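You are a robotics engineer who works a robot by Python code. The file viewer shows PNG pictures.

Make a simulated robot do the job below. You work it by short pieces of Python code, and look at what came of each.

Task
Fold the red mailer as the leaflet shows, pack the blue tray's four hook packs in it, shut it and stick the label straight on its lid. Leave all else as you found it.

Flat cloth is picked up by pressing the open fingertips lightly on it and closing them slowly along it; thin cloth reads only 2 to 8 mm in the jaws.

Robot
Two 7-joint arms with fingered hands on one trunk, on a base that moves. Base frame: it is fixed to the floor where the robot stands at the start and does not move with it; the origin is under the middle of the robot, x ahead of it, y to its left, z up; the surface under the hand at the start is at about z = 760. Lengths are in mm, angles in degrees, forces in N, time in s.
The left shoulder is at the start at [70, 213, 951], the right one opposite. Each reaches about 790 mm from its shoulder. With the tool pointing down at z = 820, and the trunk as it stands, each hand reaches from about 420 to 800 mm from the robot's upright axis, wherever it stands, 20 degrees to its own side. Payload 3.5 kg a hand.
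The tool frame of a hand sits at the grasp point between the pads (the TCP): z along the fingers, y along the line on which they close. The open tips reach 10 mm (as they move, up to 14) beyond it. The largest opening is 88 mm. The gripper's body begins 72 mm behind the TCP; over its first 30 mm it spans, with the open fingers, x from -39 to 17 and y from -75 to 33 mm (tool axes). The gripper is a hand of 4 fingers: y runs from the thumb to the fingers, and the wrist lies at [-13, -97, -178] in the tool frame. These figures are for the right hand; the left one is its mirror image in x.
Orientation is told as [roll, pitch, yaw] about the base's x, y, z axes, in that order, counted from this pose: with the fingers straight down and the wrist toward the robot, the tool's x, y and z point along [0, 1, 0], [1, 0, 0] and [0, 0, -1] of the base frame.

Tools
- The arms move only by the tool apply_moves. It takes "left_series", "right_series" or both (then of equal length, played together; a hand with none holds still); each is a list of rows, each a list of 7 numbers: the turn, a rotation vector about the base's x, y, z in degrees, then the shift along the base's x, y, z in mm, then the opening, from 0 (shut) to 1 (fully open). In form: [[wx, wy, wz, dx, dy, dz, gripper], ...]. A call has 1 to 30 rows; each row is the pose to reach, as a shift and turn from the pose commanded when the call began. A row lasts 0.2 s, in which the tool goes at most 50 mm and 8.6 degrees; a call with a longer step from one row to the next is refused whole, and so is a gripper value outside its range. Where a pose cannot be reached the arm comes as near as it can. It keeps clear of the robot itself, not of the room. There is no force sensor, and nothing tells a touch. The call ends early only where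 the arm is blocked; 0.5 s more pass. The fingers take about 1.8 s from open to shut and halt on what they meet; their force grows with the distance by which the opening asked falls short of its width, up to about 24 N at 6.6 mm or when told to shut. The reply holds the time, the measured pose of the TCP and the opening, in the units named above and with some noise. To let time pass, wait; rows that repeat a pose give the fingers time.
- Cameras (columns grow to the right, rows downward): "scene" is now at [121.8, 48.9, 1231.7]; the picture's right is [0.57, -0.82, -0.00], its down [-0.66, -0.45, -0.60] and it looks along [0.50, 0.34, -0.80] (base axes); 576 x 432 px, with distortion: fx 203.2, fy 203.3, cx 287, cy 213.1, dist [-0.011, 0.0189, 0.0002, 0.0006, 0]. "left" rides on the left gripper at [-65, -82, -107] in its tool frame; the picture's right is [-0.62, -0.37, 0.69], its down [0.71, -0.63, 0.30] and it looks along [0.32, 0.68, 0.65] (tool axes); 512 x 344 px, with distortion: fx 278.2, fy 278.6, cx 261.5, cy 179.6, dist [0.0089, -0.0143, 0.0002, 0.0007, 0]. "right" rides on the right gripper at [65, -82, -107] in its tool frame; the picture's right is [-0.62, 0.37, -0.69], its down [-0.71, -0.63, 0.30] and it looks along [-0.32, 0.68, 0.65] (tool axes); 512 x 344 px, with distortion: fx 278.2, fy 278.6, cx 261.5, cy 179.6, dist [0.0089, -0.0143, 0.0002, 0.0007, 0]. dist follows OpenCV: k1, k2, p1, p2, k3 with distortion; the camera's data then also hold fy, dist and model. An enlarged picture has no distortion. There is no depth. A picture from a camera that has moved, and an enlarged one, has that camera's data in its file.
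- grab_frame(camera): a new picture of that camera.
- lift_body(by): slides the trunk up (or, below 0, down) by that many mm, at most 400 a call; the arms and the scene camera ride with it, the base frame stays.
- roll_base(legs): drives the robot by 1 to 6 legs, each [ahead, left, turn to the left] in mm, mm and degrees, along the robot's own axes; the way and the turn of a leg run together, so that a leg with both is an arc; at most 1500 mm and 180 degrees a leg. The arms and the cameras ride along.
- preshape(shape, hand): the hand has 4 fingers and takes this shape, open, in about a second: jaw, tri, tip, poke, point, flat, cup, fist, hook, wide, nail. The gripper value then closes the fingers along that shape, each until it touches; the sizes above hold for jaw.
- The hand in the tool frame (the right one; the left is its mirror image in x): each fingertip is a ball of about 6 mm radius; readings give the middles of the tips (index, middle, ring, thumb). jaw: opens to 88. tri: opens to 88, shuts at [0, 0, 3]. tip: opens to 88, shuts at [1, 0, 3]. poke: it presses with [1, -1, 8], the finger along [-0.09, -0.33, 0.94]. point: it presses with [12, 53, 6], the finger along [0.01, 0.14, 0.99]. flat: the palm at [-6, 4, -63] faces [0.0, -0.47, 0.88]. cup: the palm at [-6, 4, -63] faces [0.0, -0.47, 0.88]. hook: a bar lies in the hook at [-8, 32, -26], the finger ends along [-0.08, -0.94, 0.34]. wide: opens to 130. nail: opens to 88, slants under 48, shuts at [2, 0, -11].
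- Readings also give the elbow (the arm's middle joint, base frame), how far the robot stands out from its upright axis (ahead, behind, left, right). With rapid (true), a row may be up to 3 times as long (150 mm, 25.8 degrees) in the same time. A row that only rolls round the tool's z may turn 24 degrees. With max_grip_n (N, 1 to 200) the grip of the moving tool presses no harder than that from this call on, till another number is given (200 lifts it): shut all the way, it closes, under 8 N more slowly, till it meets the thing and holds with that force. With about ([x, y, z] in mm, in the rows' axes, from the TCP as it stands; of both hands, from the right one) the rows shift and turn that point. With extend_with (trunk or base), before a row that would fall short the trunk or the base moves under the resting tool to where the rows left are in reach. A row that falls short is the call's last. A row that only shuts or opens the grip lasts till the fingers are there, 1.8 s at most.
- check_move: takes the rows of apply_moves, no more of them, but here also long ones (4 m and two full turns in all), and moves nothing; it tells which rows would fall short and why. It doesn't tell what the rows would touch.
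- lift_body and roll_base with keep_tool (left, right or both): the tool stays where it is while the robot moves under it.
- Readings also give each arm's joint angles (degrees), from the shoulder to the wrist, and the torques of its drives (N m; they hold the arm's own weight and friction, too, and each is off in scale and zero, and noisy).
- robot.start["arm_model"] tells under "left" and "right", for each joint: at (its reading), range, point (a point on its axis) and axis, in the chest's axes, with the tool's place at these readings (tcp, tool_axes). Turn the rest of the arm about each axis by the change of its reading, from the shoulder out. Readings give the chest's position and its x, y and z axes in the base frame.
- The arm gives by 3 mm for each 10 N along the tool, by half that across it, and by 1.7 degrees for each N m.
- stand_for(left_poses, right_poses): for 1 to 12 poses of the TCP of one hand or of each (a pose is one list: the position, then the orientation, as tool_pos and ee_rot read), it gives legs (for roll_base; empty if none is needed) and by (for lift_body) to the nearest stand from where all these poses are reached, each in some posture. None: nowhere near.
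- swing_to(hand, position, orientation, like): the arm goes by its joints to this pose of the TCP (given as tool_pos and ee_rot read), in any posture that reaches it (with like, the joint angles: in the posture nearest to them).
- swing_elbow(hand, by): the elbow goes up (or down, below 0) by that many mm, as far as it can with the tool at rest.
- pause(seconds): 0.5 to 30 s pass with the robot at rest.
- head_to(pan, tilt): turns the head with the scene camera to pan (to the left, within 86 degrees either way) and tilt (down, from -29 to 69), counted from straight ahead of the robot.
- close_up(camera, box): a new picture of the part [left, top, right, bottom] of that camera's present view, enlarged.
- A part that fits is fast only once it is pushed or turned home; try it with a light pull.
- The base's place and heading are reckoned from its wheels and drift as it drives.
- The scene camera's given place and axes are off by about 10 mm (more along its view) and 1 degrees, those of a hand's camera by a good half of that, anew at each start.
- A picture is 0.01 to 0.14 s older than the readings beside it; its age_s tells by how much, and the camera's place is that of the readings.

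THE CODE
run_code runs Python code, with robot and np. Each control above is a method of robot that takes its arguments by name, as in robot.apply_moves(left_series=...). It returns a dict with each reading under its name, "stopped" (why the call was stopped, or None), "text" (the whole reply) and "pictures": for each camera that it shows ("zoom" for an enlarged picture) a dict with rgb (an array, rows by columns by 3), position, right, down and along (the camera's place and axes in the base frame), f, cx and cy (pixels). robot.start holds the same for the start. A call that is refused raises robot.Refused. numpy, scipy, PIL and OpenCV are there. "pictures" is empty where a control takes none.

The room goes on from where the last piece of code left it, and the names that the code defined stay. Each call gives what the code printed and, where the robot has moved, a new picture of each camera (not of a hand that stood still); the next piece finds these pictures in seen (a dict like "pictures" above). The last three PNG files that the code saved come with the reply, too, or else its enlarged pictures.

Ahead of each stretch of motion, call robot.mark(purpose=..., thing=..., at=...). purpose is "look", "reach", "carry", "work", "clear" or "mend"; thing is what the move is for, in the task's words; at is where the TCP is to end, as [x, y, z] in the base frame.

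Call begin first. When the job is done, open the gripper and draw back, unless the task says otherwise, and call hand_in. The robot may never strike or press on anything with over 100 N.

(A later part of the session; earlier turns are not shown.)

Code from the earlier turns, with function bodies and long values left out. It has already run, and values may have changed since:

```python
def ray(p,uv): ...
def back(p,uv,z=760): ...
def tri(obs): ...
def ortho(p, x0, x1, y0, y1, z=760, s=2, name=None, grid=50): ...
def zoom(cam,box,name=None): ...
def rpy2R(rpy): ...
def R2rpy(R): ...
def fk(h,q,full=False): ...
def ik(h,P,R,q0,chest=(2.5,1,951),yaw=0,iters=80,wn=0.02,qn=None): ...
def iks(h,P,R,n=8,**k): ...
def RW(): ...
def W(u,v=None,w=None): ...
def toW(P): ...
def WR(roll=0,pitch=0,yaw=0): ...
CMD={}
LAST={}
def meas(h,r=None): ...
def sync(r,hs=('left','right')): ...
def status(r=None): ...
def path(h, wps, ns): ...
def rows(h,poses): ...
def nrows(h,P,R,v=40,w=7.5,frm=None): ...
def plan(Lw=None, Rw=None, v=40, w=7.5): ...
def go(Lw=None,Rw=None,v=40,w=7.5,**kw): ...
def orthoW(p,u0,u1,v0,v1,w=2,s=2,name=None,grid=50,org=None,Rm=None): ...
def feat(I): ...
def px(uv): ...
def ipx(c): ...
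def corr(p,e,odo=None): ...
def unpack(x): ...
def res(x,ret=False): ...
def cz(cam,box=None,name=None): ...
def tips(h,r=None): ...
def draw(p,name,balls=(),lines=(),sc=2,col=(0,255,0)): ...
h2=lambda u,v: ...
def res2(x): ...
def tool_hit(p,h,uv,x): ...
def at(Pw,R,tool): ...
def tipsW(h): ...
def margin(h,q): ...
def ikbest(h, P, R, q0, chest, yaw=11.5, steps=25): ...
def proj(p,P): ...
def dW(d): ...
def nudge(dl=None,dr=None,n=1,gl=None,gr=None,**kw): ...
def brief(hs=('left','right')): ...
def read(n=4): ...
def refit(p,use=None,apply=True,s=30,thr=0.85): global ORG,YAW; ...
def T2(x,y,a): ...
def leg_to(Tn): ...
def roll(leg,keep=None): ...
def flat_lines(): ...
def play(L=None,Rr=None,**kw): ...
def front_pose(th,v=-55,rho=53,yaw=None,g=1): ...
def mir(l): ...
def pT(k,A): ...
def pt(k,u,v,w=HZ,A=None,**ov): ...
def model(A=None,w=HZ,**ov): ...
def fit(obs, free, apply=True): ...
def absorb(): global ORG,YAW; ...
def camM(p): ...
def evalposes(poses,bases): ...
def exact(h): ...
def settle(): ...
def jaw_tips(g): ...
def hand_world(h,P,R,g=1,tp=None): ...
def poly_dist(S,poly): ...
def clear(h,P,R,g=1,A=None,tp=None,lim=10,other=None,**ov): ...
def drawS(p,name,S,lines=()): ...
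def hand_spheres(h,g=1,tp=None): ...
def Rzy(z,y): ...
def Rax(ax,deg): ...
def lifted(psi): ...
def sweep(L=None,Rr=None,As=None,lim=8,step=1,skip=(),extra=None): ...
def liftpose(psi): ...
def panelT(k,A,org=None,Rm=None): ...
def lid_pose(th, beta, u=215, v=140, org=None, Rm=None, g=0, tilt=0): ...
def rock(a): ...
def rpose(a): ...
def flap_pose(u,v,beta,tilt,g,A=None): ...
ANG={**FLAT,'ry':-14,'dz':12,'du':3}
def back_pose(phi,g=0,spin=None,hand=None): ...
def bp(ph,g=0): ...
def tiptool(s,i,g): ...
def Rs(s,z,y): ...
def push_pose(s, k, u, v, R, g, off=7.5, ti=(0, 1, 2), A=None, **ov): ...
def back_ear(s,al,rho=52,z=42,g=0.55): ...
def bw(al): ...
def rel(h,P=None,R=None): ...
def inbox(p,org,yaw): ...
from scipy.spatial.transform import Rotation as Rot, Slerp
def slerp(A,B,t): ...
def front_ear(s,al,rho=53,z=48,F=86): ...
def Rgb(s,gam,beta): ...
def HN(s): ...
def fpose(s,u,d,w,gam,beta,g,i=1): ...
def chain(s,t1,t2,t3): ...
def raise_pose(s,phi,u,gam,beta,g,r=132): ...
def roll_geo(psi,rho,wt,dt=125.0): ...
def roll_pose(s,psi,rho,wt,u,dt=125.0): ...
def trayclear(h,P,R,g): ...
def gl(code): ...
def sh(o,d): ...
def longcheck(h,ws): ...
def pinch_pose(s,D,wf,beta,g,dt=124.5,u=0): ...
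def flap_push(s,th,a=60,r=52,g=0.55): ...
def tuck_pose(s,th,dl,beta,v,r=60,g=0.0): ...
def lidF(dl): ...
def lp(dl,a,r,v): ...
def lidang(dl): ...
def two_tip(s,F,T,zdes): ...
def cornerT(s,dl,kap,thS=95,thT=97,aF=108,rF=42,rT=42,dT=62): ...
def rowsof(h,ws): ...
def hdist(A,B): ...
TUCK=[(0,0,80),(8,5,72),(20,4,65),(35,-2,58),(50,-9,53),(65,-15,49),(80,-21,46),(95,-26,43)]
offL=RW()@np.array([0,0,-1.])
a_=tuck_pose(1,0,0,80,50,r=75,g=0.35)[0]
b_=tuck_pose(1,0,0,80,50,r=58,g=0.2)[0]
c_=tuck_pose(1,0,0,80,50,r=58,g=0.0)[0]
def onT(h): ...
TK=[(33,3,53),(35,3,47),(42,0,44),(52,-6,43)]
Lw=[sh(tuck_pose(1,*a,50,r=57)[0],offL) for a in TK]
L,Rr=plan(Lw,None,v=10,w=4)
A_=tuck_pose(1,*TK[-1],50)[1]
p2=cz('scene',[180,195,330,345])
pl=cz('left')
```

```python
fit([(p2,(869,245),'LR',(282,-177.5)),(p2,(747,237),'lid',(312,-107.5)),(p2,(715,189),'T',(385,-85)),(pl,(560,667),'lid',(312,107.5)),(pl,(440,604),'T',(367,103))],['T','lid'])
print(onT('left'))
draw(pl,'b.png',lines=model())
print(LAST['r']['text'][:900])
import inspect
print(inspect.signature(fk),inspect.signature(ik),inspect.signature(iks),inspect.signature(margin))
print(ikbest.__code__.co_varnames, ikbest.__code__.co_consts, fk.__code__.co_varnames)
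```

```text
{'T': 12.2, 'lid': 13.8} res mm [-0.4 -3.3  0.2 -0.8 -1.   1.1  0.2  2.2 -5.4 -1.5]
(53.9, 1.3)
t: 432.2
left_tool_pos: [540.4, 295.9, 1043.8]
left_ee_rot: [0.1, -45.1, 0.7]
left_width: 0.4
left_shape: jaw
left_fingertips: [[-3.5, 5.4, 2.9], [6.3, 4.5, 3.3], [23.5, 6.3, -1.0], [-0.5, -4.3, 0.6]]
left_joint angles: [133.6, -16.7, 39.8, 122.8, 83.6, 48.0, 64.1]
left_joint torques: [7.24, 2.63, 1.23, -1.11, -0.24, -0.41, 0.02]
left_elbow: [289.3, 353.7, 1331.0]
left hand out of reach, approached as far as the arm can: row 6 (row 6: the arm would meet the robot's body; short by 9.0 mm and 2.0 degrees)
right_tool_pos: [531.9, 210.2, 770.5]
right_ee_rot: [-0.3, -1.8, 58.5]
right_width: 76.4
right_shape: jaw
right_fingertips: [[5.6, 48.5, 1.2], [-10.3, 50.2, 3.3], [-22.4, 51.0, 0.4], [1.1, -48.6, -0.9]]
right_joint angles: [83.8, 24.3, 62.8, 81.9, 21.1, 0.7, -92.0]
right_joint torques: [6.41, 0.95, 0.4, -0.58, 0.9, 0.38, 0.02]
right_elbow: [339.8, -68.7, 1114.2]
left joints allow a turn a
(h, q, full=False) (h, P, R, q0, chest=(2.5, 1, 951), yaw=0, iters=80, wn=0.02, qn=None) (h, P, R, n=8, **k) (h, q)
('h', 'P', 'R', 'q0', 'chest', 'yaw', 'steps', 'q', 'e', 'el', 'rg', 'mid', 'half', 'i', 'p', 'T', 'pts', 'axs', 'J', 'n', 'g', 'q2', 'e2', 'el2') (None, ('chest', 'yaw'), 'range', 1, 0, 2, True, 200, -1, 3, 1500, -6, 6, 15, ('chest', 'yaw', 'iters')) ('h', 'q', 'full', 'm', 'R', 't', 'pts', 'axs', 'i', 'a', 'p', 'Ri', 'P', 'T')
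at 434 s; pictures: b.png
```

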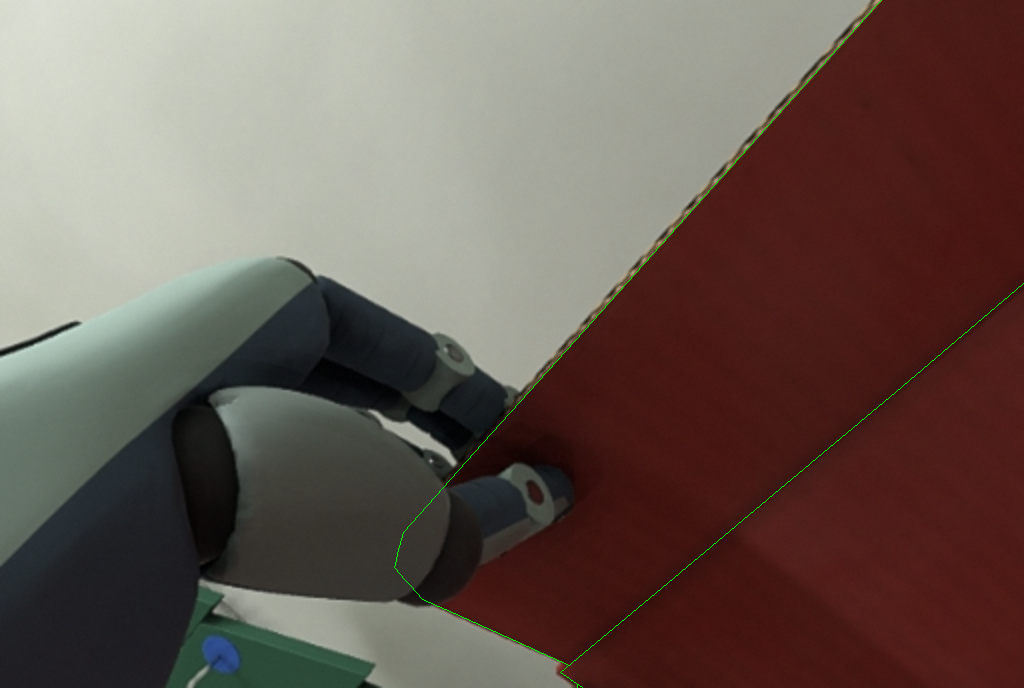

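```python
rg=np.array(robot.start['arm_model']['left']['range']); 
qL=np.array(LAST['r']['left_joint angles']); qR=np.array(LAST['r']['right_joint angles'])
ch=np.array(LAST['r']['chest position']); 
out=ik('left',*meas('left')[:2],qL,chest=tuple(ch),yaw=-1.3); print(out)
def scan(h,P,R,chest,yaw=-1.3,n=14,seed=0):
    rs=np.random.RandomState(seed); best=[]
    for i in range(n):
        q0=np.array([rs.uniform(0,120),rs.uniform(10,80),rs.uniform(20,130),rs.uniform(60,120),rs.uniform(-40,60),rs.uniform(-60,60),rs.uniform(-90,60)])
        q,e,el=ik(h,P,R,q0,chest=tuple(chest),yaw=yaw)
        if e<2: best.append((float(np.minimum(q-rg[:,0],rg[:,1]-q).min()),np.round(q),np.round(el)))
    best.sort(key=lambda b:-b[0]); return best
for sh_ in [(0,0,0),(0,0,115),(0,0,-200),(0,-100,0),(-60,-60,0),(-100,0,0),(0,-150,0)]:
    print(sh_)
    for a in [(35,3,45),(65,-15,35),(95,-24,25)]:
        o=tuck_pose(1,*a,50,r=54)[0]; b=scan('left',o[0],o[1],ch+sh_)
        print('   ',a,[(round(x[0]),x[1].tolist(),x[2].tolist()) for x in b[:1]])
```

```text
(array([133.20716876, -16.32214071,  39.36281726, 122.26367366,
        82.91957987,  48.55659259,  63.32024887]), np.float64(0.08938035737983252), array([ 288.80058019,  353.8846888 , 1332.04664899]))
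(0, 0, 0)
    (35, 3, 45) [(19, [76.0, 33.0, 97.0, 125.0, 26.0, 95.0, -70.0], [333.0, 590.0, 1098.0])]
    (65, -15, 35) [(22, [105.0, 22.0, 55.0, 116.0, 8.0, 93.0, -49.0], [353.0, 543.0, 1213.0])]
    (95, -24, 25) [(14, [108.0, 7.0, 34.0, 108.0, -1.0, 101.0, -36.0], [362.0, 471.0, 1227.0])]
(0, 0, 115)
    (35, 3, 45) [(20, [95.0, 19.0, 50.0, 116.0, 4.0, 95.0, -48.0], [362.0, 529.0, 1279.0])]
    (65, -15, 35) [(18, [97.0, 7.0, 35.0, 104.0, 1.0, 97.0, -35.0], [370.0, 472.0, 1288.0])]
    (95, -24, 25) [(12, [92.0, -5.0, 19.0, 90.0, -16.0, 103.0, -36.0], [367.0, 419.0, 1254.0])]
(0, 0, -200)
    (35, 3, 45) [(13, [157.0, 9.0, 58.0, 117.0, 68.0, 28.0, 18.0], [205.0, 477.0, 1223.0])]
    (65, -15, 35) [(24, [88.0, 28.0, 101.0, 116.0, -39.0, 91.0, -139.0], [350.0, 567.0, 954.0])]
    (95, -24, 25) [(27, [105.0, 32.0, 85.0, 117.0, 25.0, 88.0, -62.0], [334.0, 584.0, 1026.0])]
(0, -100, 0)
    (35, 3, 45) [(12, [78.0, 48.0, 104.0, 132.0, 65.0, 83.0, -34.0], [293.0, 556.0, 1121.0])]
    (65, -15, 35) [(21, [126.0, 11.0, 8.0, 123.0, -39.0, 88.0, -52.0], [327.0, 405.0, 1305.0])]
    (95, -24, 25) [(15, [118.0, -0.0, 4.0, 115.0, -24.0, 100.0, -28.0], [348.0, 350.0, 1270.0])]
(-60, -60, 0)
    (35, 3, 45) [(27, [101.0, 36.0, 74.0, 117.0, 46.0, 76.0, -32.0], [268.0, 546.0, 1200.0])]
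    (65, -15, 35) [(37, [111.0, 24.0, 36.0, 107.0, -25.0, 78.0, -66.0], [282.0, 499.0, 1236.0])]
    (95, -24, 25) [(26, [111.0, 6.0, 16.0, 98.0, -26.0, 89.0, -44.0], [299.0, 416.0, 1237.0])]
(-100, 0, 0)
    (35, 3, 45) [(40, [93.0, 27.0, 81.0, 103.0, 30.0, 75.0, -53.0], [252.0, 562.0, 1168.0])]
    (65, -15, 35) [(45, [88.0, 22.0, 64.0, 90.0, -38.0, 70.0, -101.0], [258.0, 542.0, 1136.0])]
    (95, -24, 25) [(32, [95.0, 9.0, 35.0, 79.0, -45.0, 78.0, -79.0], [269.0, 482.0, 1163.0])]
(0, -150, 0)
    (35, 3, 45) [(10, [138.0, -10.0, 9.0, 134.0, 56.0, 70.0, 58.0], [288.0, 247.0, 1353.0])]
    (65, -15, 35) [(21, [48.0, 53.0, 103.0, 123.0, -60.0, 51.0, -150.0], [233.0, 525.0, 1030.0])]
    (95, -24, 25) [(19, [39.0, 47.0, 106.0, 113.0, -65.0, 31.0, -153.0], [223.0, 504.0, 991.0])]
at 434 s; pictures: none, as the robot has not moved
```

```python
def jac(h,q):
    p0,T0=fk(h,q)[:2]; J=np.zeros((6,7))
    for i in range(7):
        d=q.copy(); d[i]+=0.01; p1,T1=fk(h,d)[:2]
        J[:3,i]=(p1-p0)/0.01; J[3:,i]=np.degrees(Rot.from_matrix(T1@T0.T).as_rotvec())/0.01*3
    return J
print([np.shape(x) for x in fk('left',qL,True)])
def selfmotion(h,q,sgn,n=60,chest=None):
    q=q.astype(float).copy(); p0,T0=fk(h,q)[:2]; prev=None; out=[]
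    for k in range(n):
        J=jac(h,q); nv=np.linalg.svd(J)[2][-1]
        if prev is None: nv*=np.sign(nv[6])*sgn
        elif nv@prev<0: nv=-nv
        prev=nv; q=q+nv*4
        for _ in range(3):
            p,T=fk(h,q)[:2]; e=np.r_[p0-p,np.degrees(Rot.from_matrix(T0@T.T).as_rotvec())*3]; q=q+np.linalg.pinv(jac(h,q))@e
        out.append(q.copy())
    return out
for sgn in [-1]:
    for q in selfmotion('left',qL,sgn)[::4]:
        el=fk('left',q,True)[2][3]; print(np.round(q),np.round(el+ch))
```

```text
[(3,), (3, 3), (7, 3), (7, 3)]
[132. -15.  41. 123.  86.  49.  63.] [ 291.  367. 1330.]
[126.  -8.  48. 121.  96.  52.  62.] [ 315.  398. 1311.]
[119.  -3.  55. 120. 107.  56.  61.] [ 334.  424. 1285.]
[112.   1.  63. 119. 118.  60.  61.] [ 348.  443. 1254.]
[104.   4.  69. 118. 129.  63.  64.] [ 358.  454. 1223.]
[ 98.   5.  75. 116. 141.  66.  69.] [ 363.  459. 1192.]
[ 92.   5.  79. 115. 154.  68.  77.] [ 365.  461. 1165.]
[ 88.   5.  81. 114. 166.  69.  85.] [ 365.  461. 1141.]
[ 83.   6.  83. 114. 178.  70.  95.] [ 363.  462. 1120.]
[ 79.   6.  85. 114. 190.  70. 104.] [ 360.  465. 1099.]
[ 74.   7.  88. 115. 202.  69. 113.] [ 354.  469. 1078.]
[ 69.   8.  91. 116. 214.  67. 121.] [ 346.  474. 1054.]
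[ 63.   9.  97. 117. 226.  64. 127.] [ 335.  477. 1027.]
[ 56.   8. 103. 118. 238.  61. 131.] [318. 475. 998.]
[ 48.   6. 111. 120. 248.  58. 132.] [298. 467. 969.]
at 434 s; pictures: none, as the robot has not moved
```

```python
def track(h,q,poses,chests,yaw=-1.3,opt=3):
    q=q.astype(float).copy(); mid=rg.mean(1); half=(rg[:,1]-rg[:,0])/2; Z=Rax(np.array([0,0,1.]),yaw); res_=[]
    for (P,R),c in zip(poses,chests):
        Pt=Z.T@(P-c); Rt=Z.T@R
        for it in range(opt+4):
            p,T=fk(h,q)[:2]; e=np.r_[Pt-p,np.degrees(Rot.from_matrix(Rt@T.T).as_rotvec())*3]; J=jac(h,q); Ji=J.T@np.linalg.inv(J@J.T+0.05*np.eye(6))
            dq=Ji@e
            if it<opt:
                x=(q-mid)/half; gr=-(x**7)/half*1500; nv=np.linalg.svd(J)[2][-1]; dq=dq+nv*np.clip(nv@gr,-3,3)
            q=q+np.clip(dq,-12,12)
        res_.append((q.copy(),Z@fk(h,q,True)[2][3]+c))
    return res_
Pm,Rm=meas('left')[:2]
FOLD=[(25,6,45),(35,2,45),(45,-3,43),(55,-9,41),(65,-14,39),(75,-18,37),(85,-21,35),(95,-24,33)]
for sh_ in [(0,0,0),(0,0,115),(0,0,-150),(0,0,-250),(-60,0,0),(-100,0,0),(0,80,0),(0,-100,0),(-60,0,-150)]:
    n=8; poses=[(Pm,Rm)]*n+[tuck_pose(1,*a,53,r=54)[0][:2] for a in FOLD]
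    chs=[ch+np.array(sh_)*(i+1)/n for i in range(n)]+[ch+np.array(sh_)]*len(FOLD)
    tr=track('left',qL,poses,chs)
    print(sh_,[round(float(np.minimum(q-rg[:,0],rg[:,1]-q).min())) for q,_ in tr]); print('    ',np.round(tr[n-1][0]),np.round(tr[n-1][1]-chs[-1]),np.round(tr[-1][0]),np.round(tr[-1][1]-chs[-1]))
print(np.round(np.array(LAST['r']['left_elbow'])-ch))
```

```text
(0, 0, 0) [4, 4, 4, 4, 4, 4, 4, 4, 2, 3, 1, 1, 0, -2, -5, -7]
     [136. -19.  37. 123.  79.  47.  64.] [276.  90. 180.] [114. -30.  19. 102.  91.  54.  81.] [310.  50.  79.]
(0, 0, 115) [2, 0, -2, -4, -5, -6, -7, -8, -9, -8, -8, -7, -8, -8, -9, -10]
     [110. -31.  22. 110.  91.  51.  84.] [310.  43.  60.] [ 88. -31.   7.  81.  94.  58.  82.] [319.  50. -37.]
(0, 0, -150) [7, 9, 12, 14, 16, 17, 16, 15, 16, 16, 16, 17, 16, 15, 13, 10]
     [155.   5.  52. 121.  66.  34.  26.] [214. 208. 261.] [141.  -9.  40. 113.  74.  52.  44.] [268. 142. 213.]
(0, 0, -250) [9, 13, 16, 17, 14, 13, 12, 11, 12, 13, 15, 17, 18, 18, 17, 17]
     [159.  14.  62. 110.  67.  22.   5.] [192. 254. 268.] [147.   9.  55. 110.  67.  47.  14.] [246. 227. 240.]
(-60, 0, 0) [5, 7, 9, 11, 12, 14, 16, 18, 14, 16, 16, 18, 19, 20, 20, 22]
     [129.  -5.  40. 109.  66.  54.  34.] [313. 158. 166.] [109.  -1.  41.  92.  61.  75.  20.] [358. 178.  75.]
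(-100, 0, 0) [7, 9, 12, 15, 17, 19, 21, 23, 23, 24, 24, 24, 24, 23, 23, 22]
     [125.  -0.  39. 101.  52.  54.  16.] [325. 183. 154.] [109.  -1.  35.  84.  37.  70.   1.] [358. 181.  76.]
(0, 80, 0) [3, 2, 2, 1, 0, 0, -1, -2, -3, -2, -3, -3, -3, -4, -6, -7]
     [132. -25.  46. 109.  82.  39.  55.] [274.  63. 161.] [111. -30.  33.  88.  91.  53.  62.] [309.  43.  67.]
(0, -100, 0) [5, 5, 6, 7, 8, 9, 10, 12, 7, 10, 6, 4, 1, -3, -6, -8]
     [136.  -9.  22. 132.  72.  63.  64.] [290. 147. 193.] [109. -31.  -4. 111.  91.  59. 105.] [319.  55.  57.]
(-60, 0, -150) [8, 12, 16, 19, 21, 23, 24, 23, 23, 24, 24, 26, 27, 28, 27, 28]
     [147.   8.  50. 108.  58.  37.  10.] [250. 223. 238.] [130.   6.  48. 100.  56.  60.   8.] [311. 214. 177.]
[288. 104. 174.]
at 434 s; pictures: none, as the robot has not moved
```

```python
import re,ast
def true_cmd(h):
    t=robot.check_move(**{h+'_series':[[0,0,0,0,0,0,CMD[h][2]]]})['text']
    X=np.array(ast.literal_eval(re.search(h+r' fingertips at the last pose.*?: (\[\[.*?\]\])',t).group(1)))
    T=np.array(LAST['r'][h+'_fingertips']); R=meas(h)[1]
    return (X-T@R.T).mean(0)
for h in ['left','right']: print(h,np.round(toW(true_cmd(h)),1),np.round(toW(CMD[h][0]),1),np.round(toW(meas(h)[0]),1))
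robot.mark(purpose='mend',thing='arm posture for the tuck flap',at=[float(x) for x in meas('left')[0]])
r=robot.lift_body(by=-190,keep_tool='both'); LAST['r']=r; print(r['stopped'],r['text'][-300:]); status()
for h in ['left','right']: print(h,np.round(toW(true_cmd(h)),1),np.round(toW(CMD[h][0]),1),np.round(toW(meas(h)[0]),1))
pl=cz('left'); draw(pl,'b.png',lines=model())
```

```text
left [ 34.9  54.3 279.2] [ 49.9  50.  273.1] [ 34.9  53.2 284.3]
right [ 23.4 -34.1  -0.1] [ 23.  -37.9   2. ] [ 24.1 -32.2  11. ]
None  -94.7, 1038.7]
trunk travel left (down, up): [-531.0, 309.0]
robot x, y, heading: [-0.9, 247.3, -1.2]
stands out: [588.0, 265.0, 304.0, 409.0]
chest position: [1.4, 249.1, 967.3]
chest axes: [[0.9998, -0.0221, -0.0001], [0.0221, 0.9998, 0.0002], [0.0001, -0.0002, 1.0]]
head pan, tilt: [-12.1, 42.0]
t 440.4 stopped None chest [1.4, 249.1, 967.3]
left W [ 32.9  53.4 284.4] rpy [ -0.1 -45.1  -0.3] err [-17.1   3.4  11.3] [-0.1  1.9 -0.4] w 0.2 jaw 
   q [158.4, 8.2, 55.4, 118.4, 65.4, 28.1, 19.0] tq [4.95, 1.68, 1.38, -2.98, -0.17, -0.39, 0.02] 
   tips [[-5.6, 4.5, 3.0], [8.4, 4.9, 2.9], [24.1, 7.4, -0.8], [-0.5, -4.4, 0.9]] elb [200.0, 476.4, 1238.6]
right W [ 25.3 -34.   12.1] rpy [-0.2 -1.4 56.6] err [ 2.3  3.9 10.1] [-0.3 -0.1 -0.2] w 76.2 jaw 
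   q [106.8, 30.1, 71.4, 95.6, 40.0, -7.2, -77.8] tq [7.49, -1.41, 1.42, -0.75, 0.54, -0.35, -0.03] 
   tips [[5.6, 48.5, 1.2], [-9.4, 51.0, 3.3], [-22.5, 49.6, 0.5], [1.2, -48.3, -0.4]] elb [322.4, -94.7, 1038.7]
left [ 34.8  52.4 279.1] [ 49.9  50.  273.1] [ 32.9  53.4 284.4]
right [ 23.3 -34.    1.3] [ 23.  -37.9   2. ] [ 25.3 -34.   12.1]
at 442 s; pictures: scene, b.png
```

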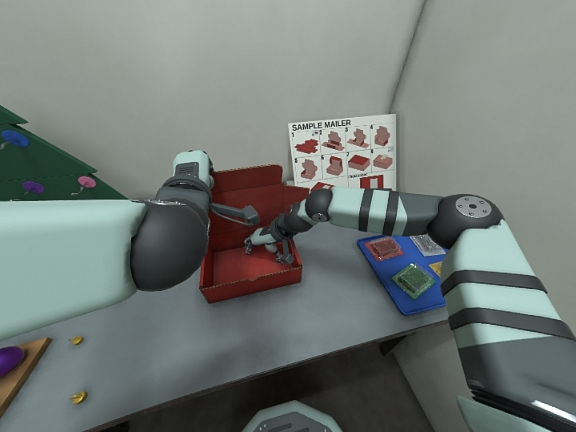

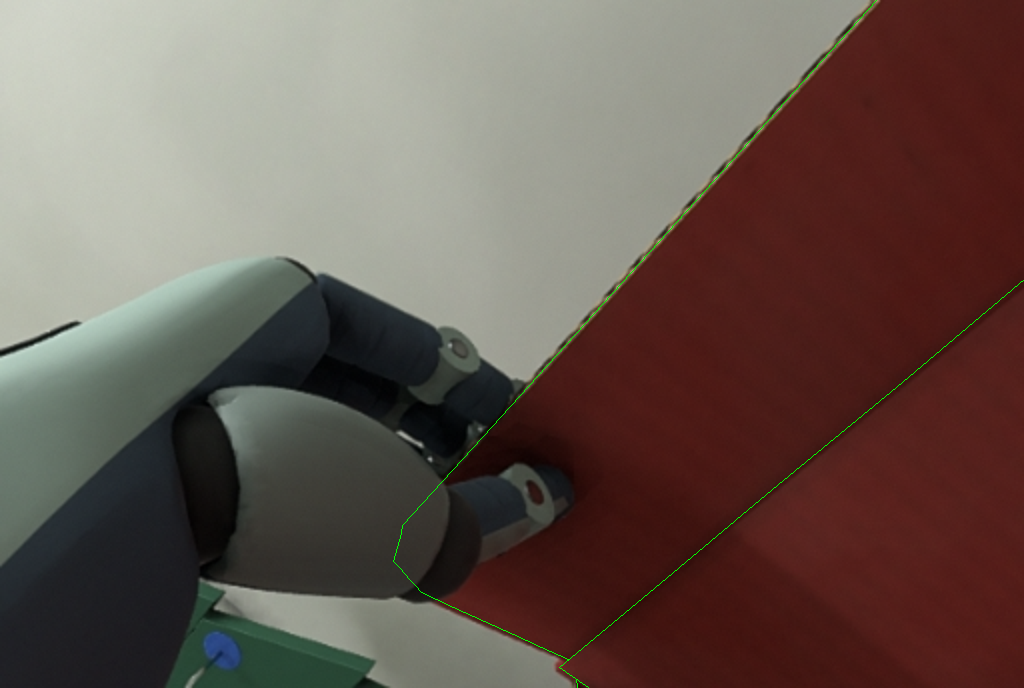

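```python
def resync(hs=('left','right'),ori=False):
    for h in hs:
        CMD[h][0]=true_cmd(h)
        if ori: CMD[h][1]=meas(h)[1]
resync(('left',),ori=True); resync(('right',))
FOLD=[(31,3.5,40),(33,3,35),(38,1,31),(48,-4,29),(60,-10,28),(72,-16,27),(84,-20,27),(94,-23,27)]
Lw=[tuck_pose(1,*a,52.5,r=54)[0] for a in FOLD]
HR=hand_world('right',*meas('right')[:2],1)
for a,o in zip(FOLD,Lw): print(a,np.round(toW(o[0]),1),round(hdist(hand_world('left',*o),HR)),clear('left',*o,lim=15,**tuck_pose(1,*a,52.5)[1]))
longcheck('left',Lw)
```

```text
(31, 3.5, 40) [ 34.5  52.5 279. ] 111 {'T:tip': -2, 'T:finger': 11}
(33, 3, 35) [ 34.6  52.5 278. ] 103 {'T:tip': -3, 'T:finger': 11}
(38, 1, 31) [ 37.7  52.5 276.4] 95 {'T:tip': -3, 'T:finger': 10}
(48, -4, 29) [ 47.6  52.5 273.2] 86 {'T:tip': -2, 'T:finger': 11}
(60, -10, 28) [ 60.   52.5 267.5] 76 {'T:tip': -2, 'T:finger': 12}
(72, -16, 27) [ 72.5  52.5 259.8] 67 {'T:tip': -2, 'T:finger': 14}
(84, -20, 27) [ 79.3  52.5 250.1] 61 {'T:tip': -2, 'T:finger': 13}
(94, -23, 27) [ 84.6  52.5 241.3] 57 {'T:tip': -2, 'T:finger': 11}
every row is in reach
left fingertips at the last pose, as now bent (base frame): [[595.0, 291.0, 1004.0], [595.0, 306.0, 1004.0], [592.0, 320.0, 1008.0], [590.0, 296.0, 996.0]]
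at 446 s; pictures: scene
```

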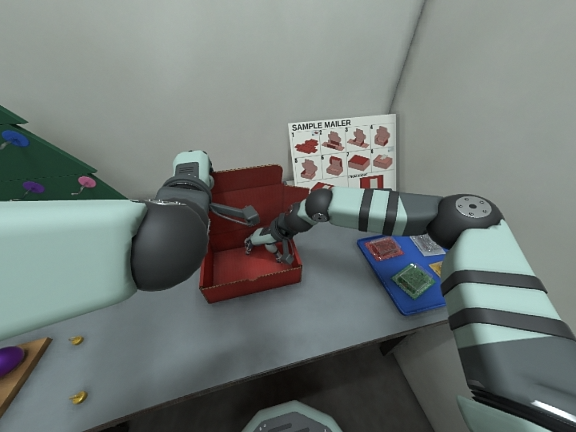

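```python
L,Rr=plan(Lw[:4],None,v=10,w=5)
robot.mark(purpose='work',thing='tuck flap of the lid',at=[float(x) for x in Lw[-1][0]])
r=play(L,Rr)
A_=tuck_pose(1,*FOLD[3],50)[1]
p2=cz('scene',[195,145,345,295]); draw(p2,'a.png',lines=model(**A_))
pl=cz('left'); draw(pl,'b.png',lines=model(**A_))
```

```text
t 448.5 stopped None chest [1.2, 248.6, 967.2]
left W [ 46.8  52.9 279.6] rpy [  0.6 -60.7  -0.5] err [-0.9  0.4  6.4] [0.3 0.3 0. ] w 1.3 jaw 
   q [156.2, -6.8, 45.6, 121.2, 75.5, 45.0, 44.7] tq [4.84, 2.96, 0.68, -2.3, -0.15, -0.45, 0.01] 
   tips [[-5.3, 5.3, 4.0], [7.1, 5.2, 3.0], [23.2, 8.4, -0.8], [0.3, -3.7, 0.7]] elb [208.9, 403.2, 1223.0]
right W [ 25.  -34.3  12.2] rpy [-0.1 -1.6 56.6] err [ 2.  -0.1 10.9] [-0.1 -0.1 -0.2] w 76.2 jaw 
   q [106.8, 30.2, 71.4, 95.6, 39.9, -7.3, -77.8] tq [7.24, -1.29, 0.93, -0.48, 0.74, -0.11, 0.01] 
   tips [[5.6, 48.5, 1.2], [-8.9, 50.1, 2.8], [-22.5, 49.6, 0.5], [1.4, -47.0, 0.4]] elb [322.6, -95.4, 1036.4]
at 451 s; pictures: scene, left, a.png, b.png
```

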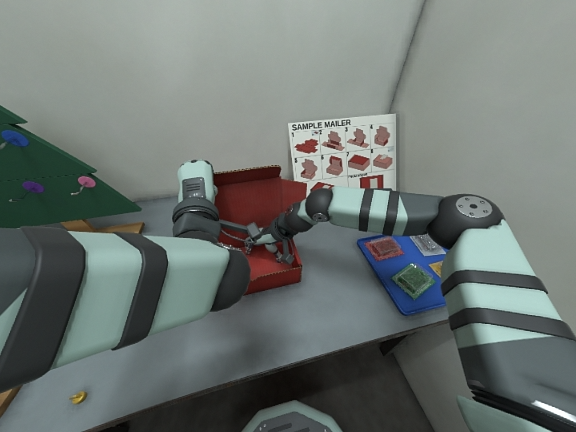

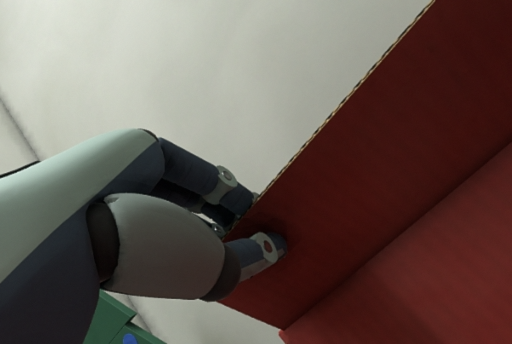

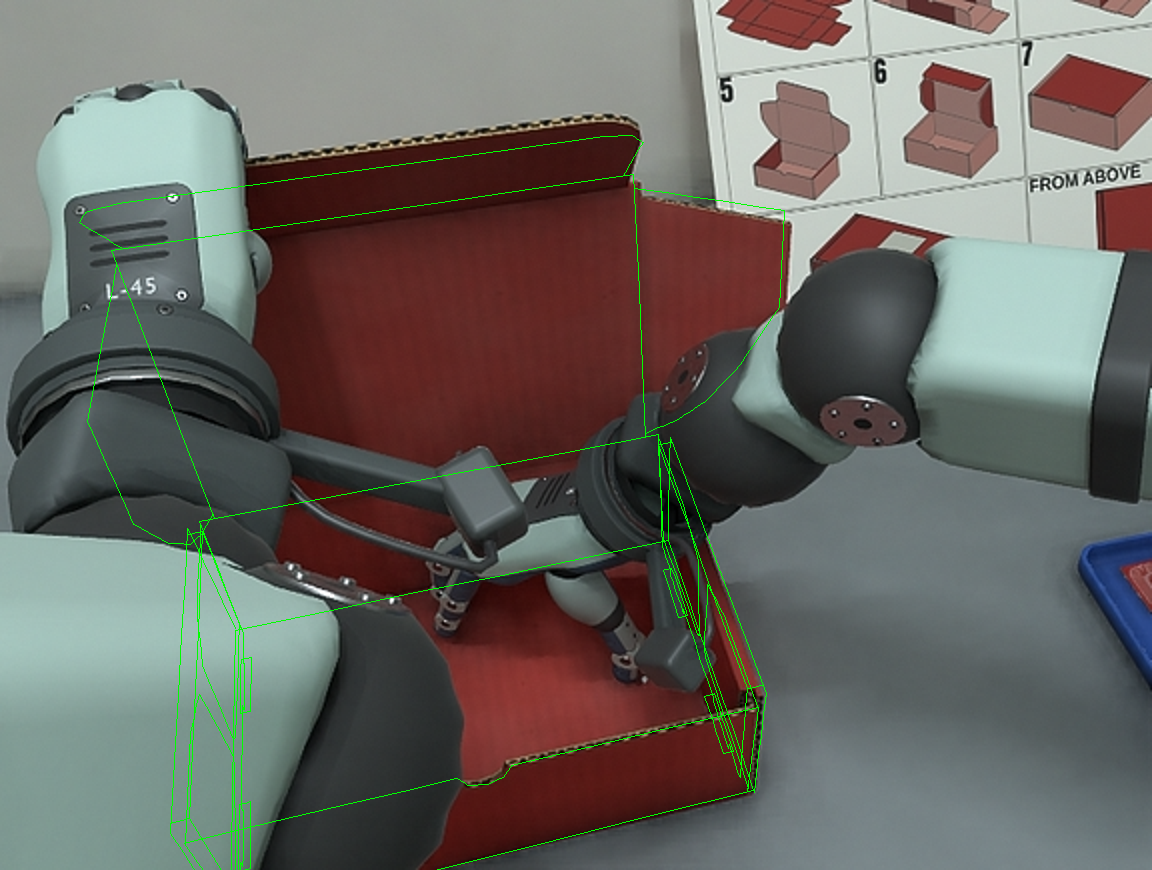

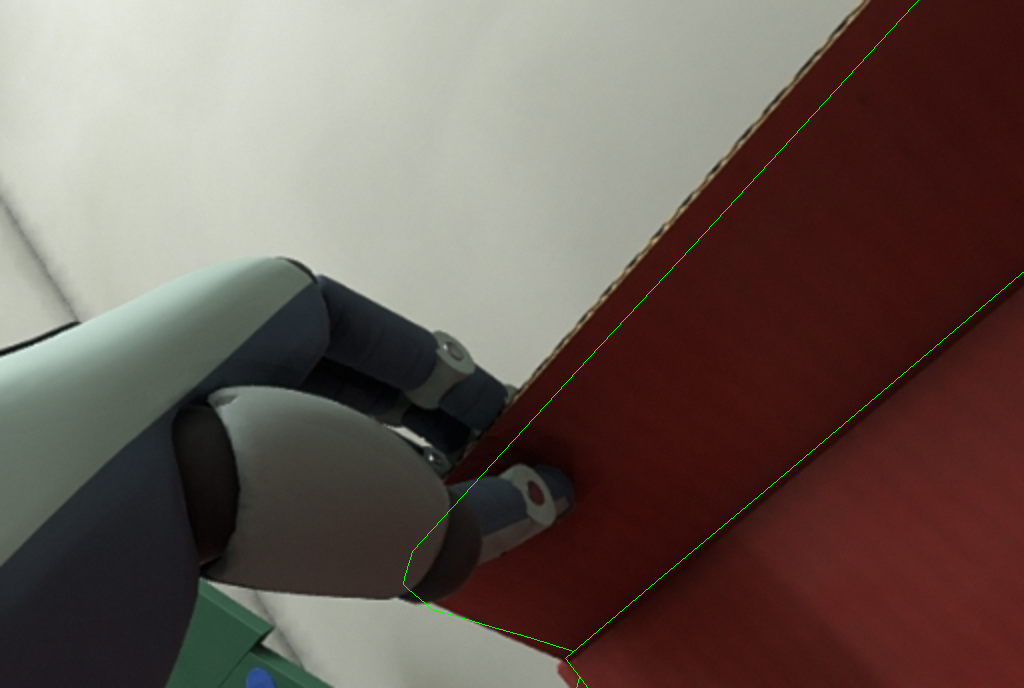

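```python
L,Rr=plan(Lw[4:],None,v=10,w=5)
r=play(L,Rr)
A_=tuck_pose(1,*FOLD[-1],50)[1]
p2=cz('scene',[195,145,345,295]); draw(p2,'a.png',lines=model(**A_))
pl=cz('left'); draw(pl,'b.png',lines=model(**A_))
```

```text
t 454.6 stopped None chest [1.8, 248.7, 967.2]
left W [ 83.1  52.  246. ] rpy [  0.4 -63.3  -0.7] err [-1.5 -0.5  4.7] [ 0.2 -0.3 -0.3] w 0.9 jaw 
   q [146.9, -11.9, 38.7, 114.3, 77.0, 52.2, 50.1] tq [7.63, 2.99, 1.01, -2.57, 0.17, -0.12, 0.07] 
   tips [[-4.9, 3.0, 2.2], [7.7, 4.6, 0.5], [22.7, 5.3, -2.2], [0.0, -6.1, 1.7]] elb [251.3, 379.0, 1194.7]
right W [ 25.2 -34.3  12.3] rpy [-0.1 -1.7 56.6] err [ 2.2 -0.1 11. ] [ 0.  -0.1 -0.2] w 76.4 jaw 
   q [106.8, 30.3, 71.4, 95.8, 39.9, -7.2, -77.8] tq [7.27, -1.43, 1.02, -0.65, 0.7, -0.02, -0.04] 
   tips [[5.6, 48.5, 1.2], [-8.9, 50.1, 2.8], [-22.5, 49.6, 0.5], [1.4, -47.0, 0.4]] elb [323.6, -95.2, 1035.4]
at 457 s; pictures: scene, left, a.png, b.png
```

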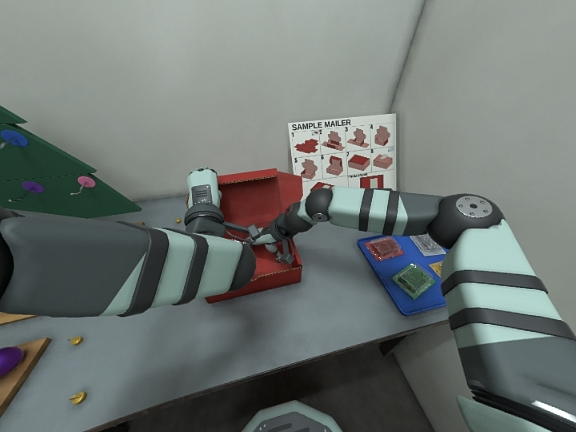

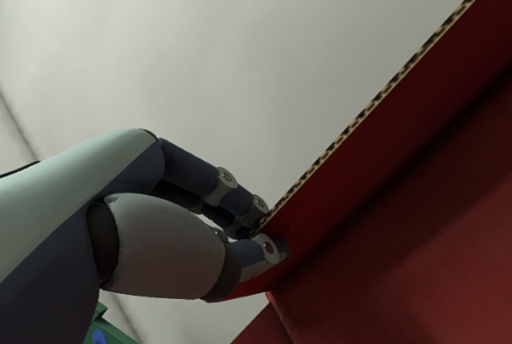

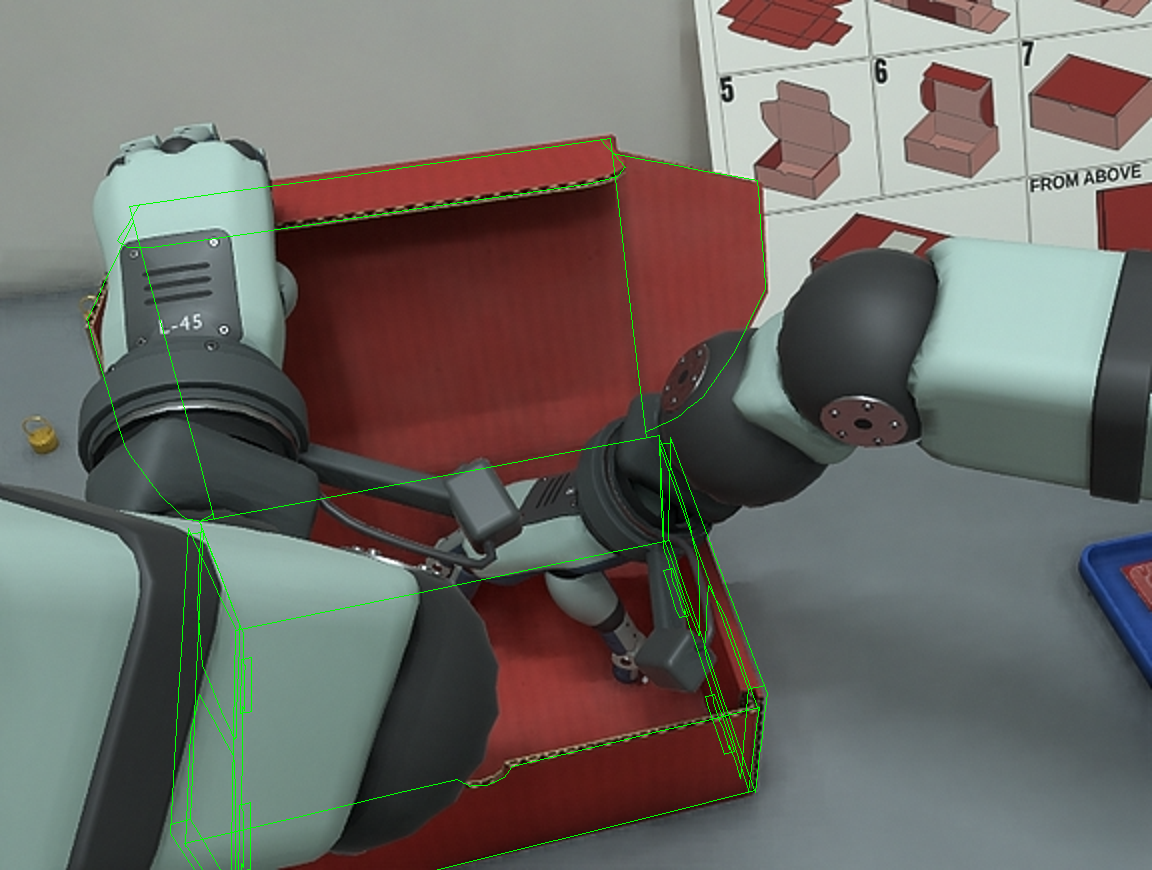

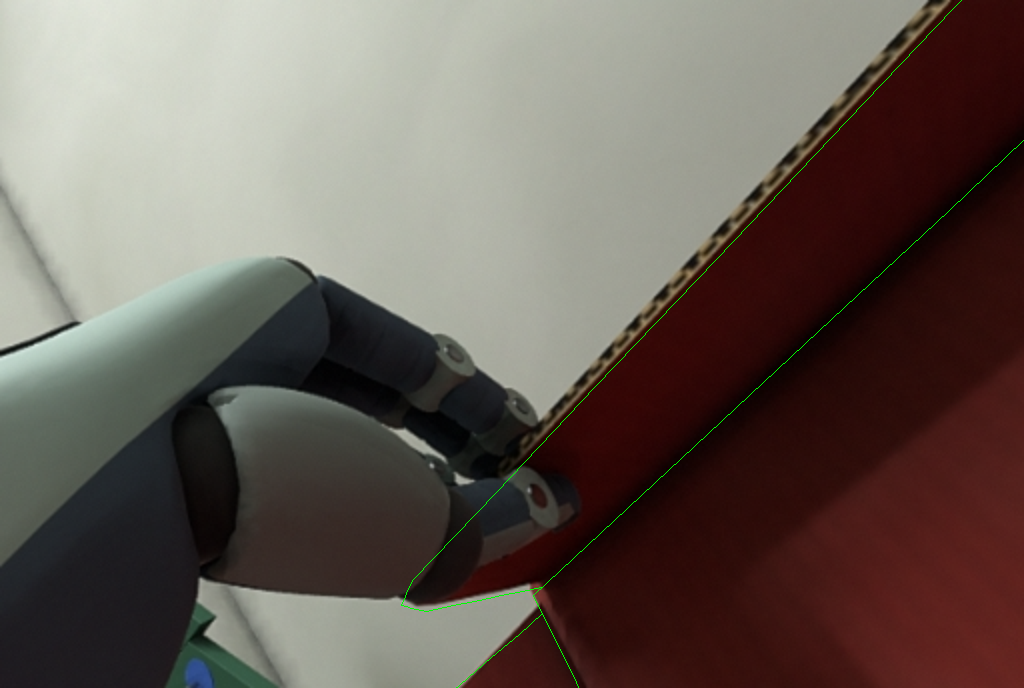

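```python
Lw=[tuck_pose(1,*a,52.5,r=54)[0] for a in [(85,-20,28),(76,-16,31),(68,-13,34)]]
e=Lw[-1]; Lw+=[(e[0],e[1],0.3),(e[0]-e[1][:,2]*45+np.array([0,0,3]),Rgb(1,0,40),0.5)]
longcheck('left',Lw)
L,Rr=plan(Lw,None,v=16,w=5)
robot.mark(purpose='clear',thing='tuck flap of the lid',at=[float(x) for x in Lw[-1][0]])
r=play(L,Rr)
ANG['T']=68; ANG['lid']=-6
p2=cz('scene',[195,145,345,295]); draw(p2,'a.png',lines=model())
pl=cz('left'); draw(pl,'b.png',lines=model())
```

```text
every row is in reach
left fingertips at the last pose, as now bent (base frame): [[537.0, 290.0, 1051.0], [537.0, 304.0, 1052.0], [534.0, 319.0, 1054.0], [531.0, 295.0, 1045.0]]
t 462.8 stopped None chest [1.7, 248.8, 967.0]
left W [ 27.4  52.4 291.7] rpy [  0.1 -49.7   0.1] err [-0.6 -0.1  0.9] [0.1 0.3 0.2] w 42.5 jaw 
   q [161.0, 4.1, 53.3, 121.0, 67.5, 31.3, 26.4] tq [7.73, 2.48, 1.7, -4.62, 0.66, 0.66, 0.07] 
   tips [[-4.9, 28.0, 2.7], [8.9, 28.7, 2.8], [23.7, 28.0, -0.2], [1.1, -28.9, 1.4]] elb [190.8, 456.7, 1241.7]
right W [ 25.5 -33.9  12.4] rpy [-0.1 -1.9 56.5] err [ 2.5  0.3 11.1] [ 0.2 -0.2 -0.3] w 76.5 jaw 
   q [106.8, 30.4, 71.5, 95.9, 39.7, -7.0, -77.8] tq [6.86, -2.41, 0.87, -0.72, 0.77, -0.17, -0.03] 
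   tips [[5.6, 48.5, 1.2], [-9.1, 50.3, 4.0], [-22.5, 49.6, 0.5], [1.3, -47.5, -0.7]] elb [323.7, -93.7, 1035.9]
at 465 s; pictures: scene, left, a.png, b.png
```

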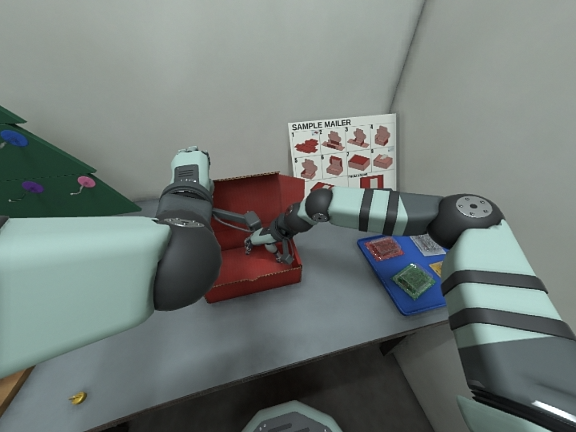

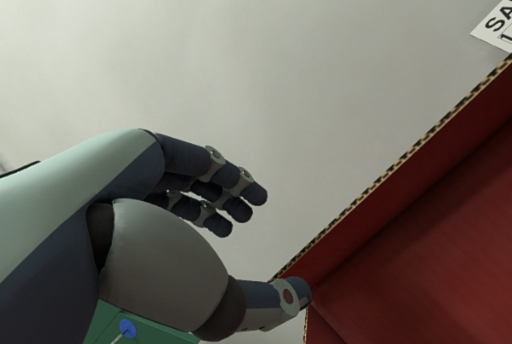

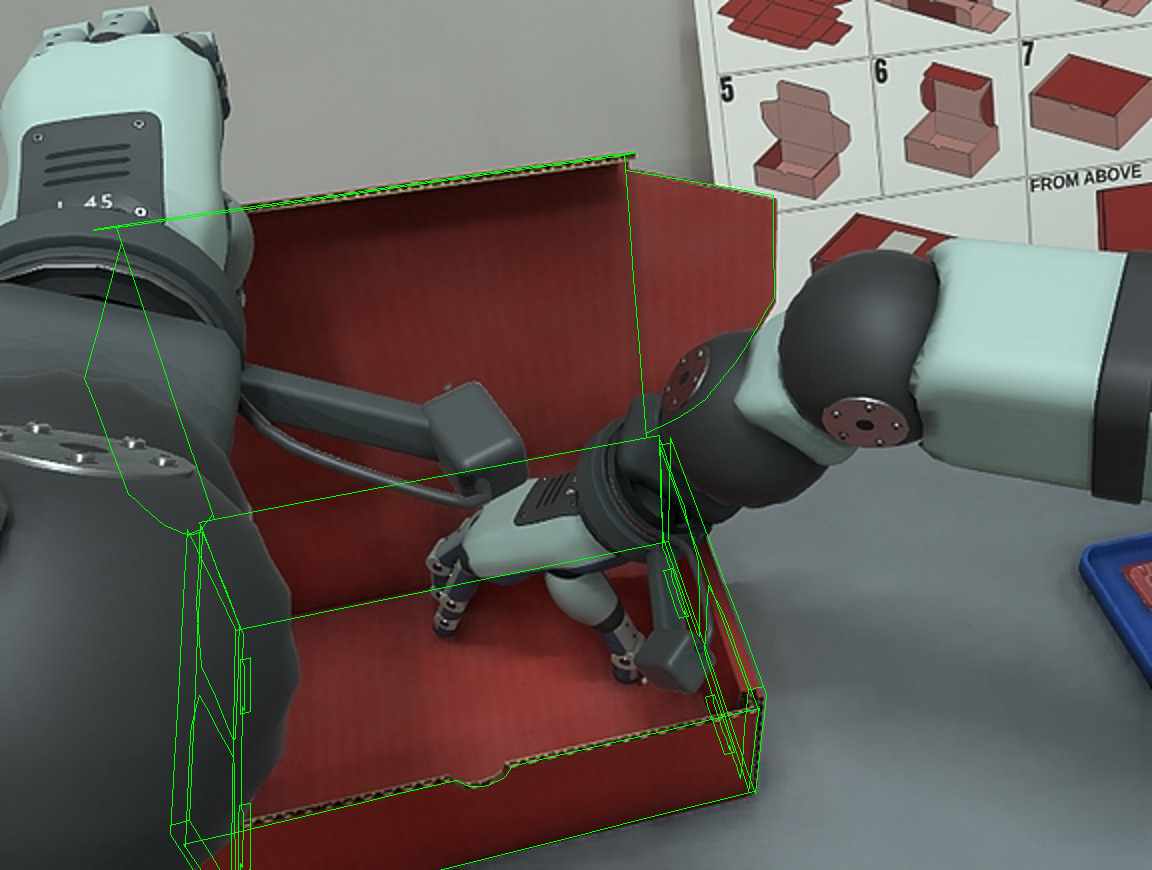

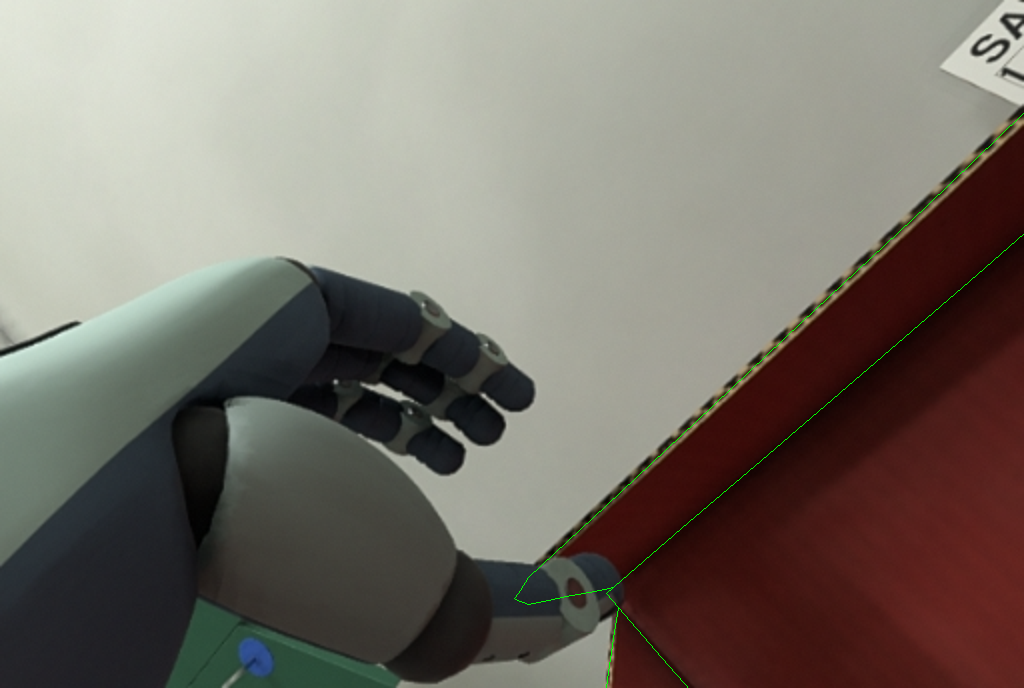

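```python
LID0=ANG['lid']=-6
def flap_push(s,th,a=60,r=52,g=0.55):
    k='LL' if s>0 else 'LR'
    dl=float(np.interp(th,[0,12,25,37,50,65,80,100],[-6,6,15,19,18,15,11,8]))
    R=back_ear(s,min(max(th,0),66))[1]
    o=push_pose(s,k,158+a,s*(107.5+r),R,g,**{k:th,'lid':dl})
    return (o[0],o[1],g),{k:th,'lid':dl}
hL=(W(10,-12,2),WR(0,-1.6,-32),1)
for dl in [-6,20]: print(clear('left',W(10,-12,11),hL[1],1,lim=30,lid=dl))
f0=flap_push(-1,-8)[0]; Rl=CMD['left'][1]; Rr_=CMD['right'][1]
Lw=[(W(15,55,285),slerp(Rl,hL[1],0.1),0.6),(W(-15,55,255),slerp(Rl,hL[1],0.35),0.75),(W(-22,40,200),slerp(Rl,hL[1],0.65),0.9),(W(-10,10,130),slerp(Rl,hL[1],0.9),1),(W(6,-10,55),hL[1],1),(W(10,-12,14),hL[1],1),hL]
Rw=[(W(12,-40,55),Rr_,1),(W(0,-62,118),slerp(Rr_,f0[1],0.1),0.85),(W(10,-150,142),slerp(Rr_,f0[1],0.5),0.65),(W(45,-205,152),slerp(Rr_,f0[1],0.9),0.55),(W(80,-200,151),f0[1],0.55),sh(f0,RW()@np.array([0,-10,0.])),f0]
L,Rr=plan(Lw,Rw,v=40); sweep(L,Rr,lim=20)
print([round(hdist(hand_world('left',*a),hand_world('right',*b))) for a,b in zip(L,Rr)])
r=play(L,Rr,check=True)
longcheck('right',Rw+[flap_push(-1,t)[0] for t in [0,12,25,37,50,65,80,95]])
```

```text
{'floor:tip': 0, 'floor:finger': 25, 'F:cam': 25, 'B:tip': 8, 'B:finger': 12, 'lid:finger': 29, 'table:tip': 3, 'table:finger': 28}
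{'floor:tip': 0, 'floor:finger': 25, 'F:cam': 25, 'B:tip': 8, 'B:finger': 12, 'lid:finger': 29, 'T:wrist': 20, 'table:tip': 3, 'table:finger': 28}
19 rows; closest (mm,row): {'r floor:tip': (17, 0), 'r B:tip': (9, 0), 'r B:finger': (11, 0), 'r lid:tip': (18, 0), 'r lid:finger': (16, 0), 'r table:tip': (20, 0), 'l T:tip': (17, 2), 'r FR:tip': (19, 2), 'r PR:tip': (16, 2), 'r IR:tip': (16, 2), 'r LR:tip': (6, 16), 'r LR:finger': (8, 18), 'l B:tip': (7, 18), 'l B:finger': (12, 17), 'l lid:tip': (18, 15), 'l lid:finger': (19, 15), 'l floor:tip': (-7, 18), 'l table:tip': (-6, 18), 'l floor:finger': (16, 18), 'l F:cam': (17, 18), 'l table:finger': (19, 18)}
[120, 115, 104, 104, 116, 124, 131, 142, 151, 151, 154, 158, 165, 173, 163, 158, 147, 136, 133]
every row is in reach
left fingertips at the last pose, as now bent (base frame): [[539.0, 211.0, 759.0], [546.0, 224.0, 759.0], [553.0, 237.0, 762.0], [492.0, 246.0, 759.0]]
right fingertips at the last pose, as now bent (base frame): [[640.0, 93.0, 911.0], [641.0, 87.0, 897.0], [641.0, 79.0, 885.0], [543.0, 87.0, 907.0]]
every row is in reach
right fingertips at the last pose, as now bent (base frame): [[554.0, 131.0, 909.0], [555.0, 125.0, 895.0], [556.0, 116.0, 884.0], [457.0, 127.0, 905.0]]
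at 468 s; pictures: scene
```

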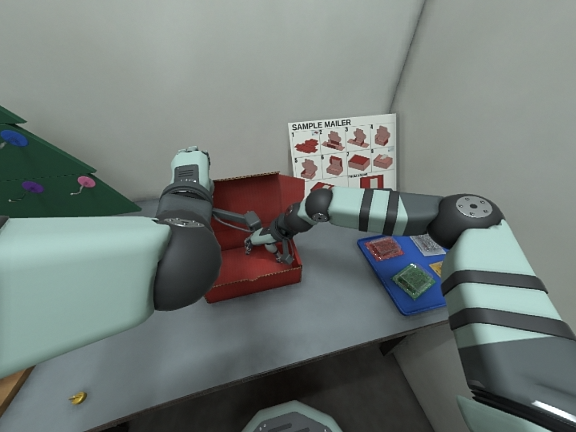

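```python
robot.mark(purpose='reach',thing='mailer floor and right side flap of the lid',at=[float(x) for x in f0[0]])
r=play(L,Rr)
p2=cz('scene',[195,145,345,305]); draw(p2,'a.png',lines=model())
pr=cz('right'); draw(pr,'b.png',lines=model())
```

```text
t 473.7 stopped None chest [2.0, 249.0, 966.9]
left W [ 13.2 -14.4  10.9] rpy [  0.3  -2.2 -31.7] err [ 3.2 -2.4  8.9] [-0.1 -0.7  0.3] w 87.2 jaw 
   q [122.1, 12.8, 54.9, 104.7, 37.8, 11.1, -27.5] tq [4.94, -1.42, 0.94, 1.52, 0.08, -1.42, -0.02] 
   tips [[-5.7, 48.7, 2.0], [9.8, 49.6, 3.6], [23.1, 50.6, -0.2], [0.3, -51.4, 0.5]] elb [333.9, 497.0, 1110.6]
right W [  81.3 -155.5  147.9] rpy [64.8  0.3 -0.3] err [1.7 1.4 1.5] [-0.2  0.3 -0.3] w 48.4 jaw 
   q [96.2, 59.2, 87.4, 92.4, 22.6, -19.6, -19.5] tq [12.43, -1.05, 7.25, -0.62, -1.23, -0.04, 0.05] 
   tips [[4.4, 30.1, 2.7], [-9.3, 29.6, 2.4], [-24.3, 31.0, 0.2], [-0.6, -29.0, 3.1]] elb [237.3, -208.6, 982.5]
at 474 s; pictures: scene, right, left, a.png, b.png
```

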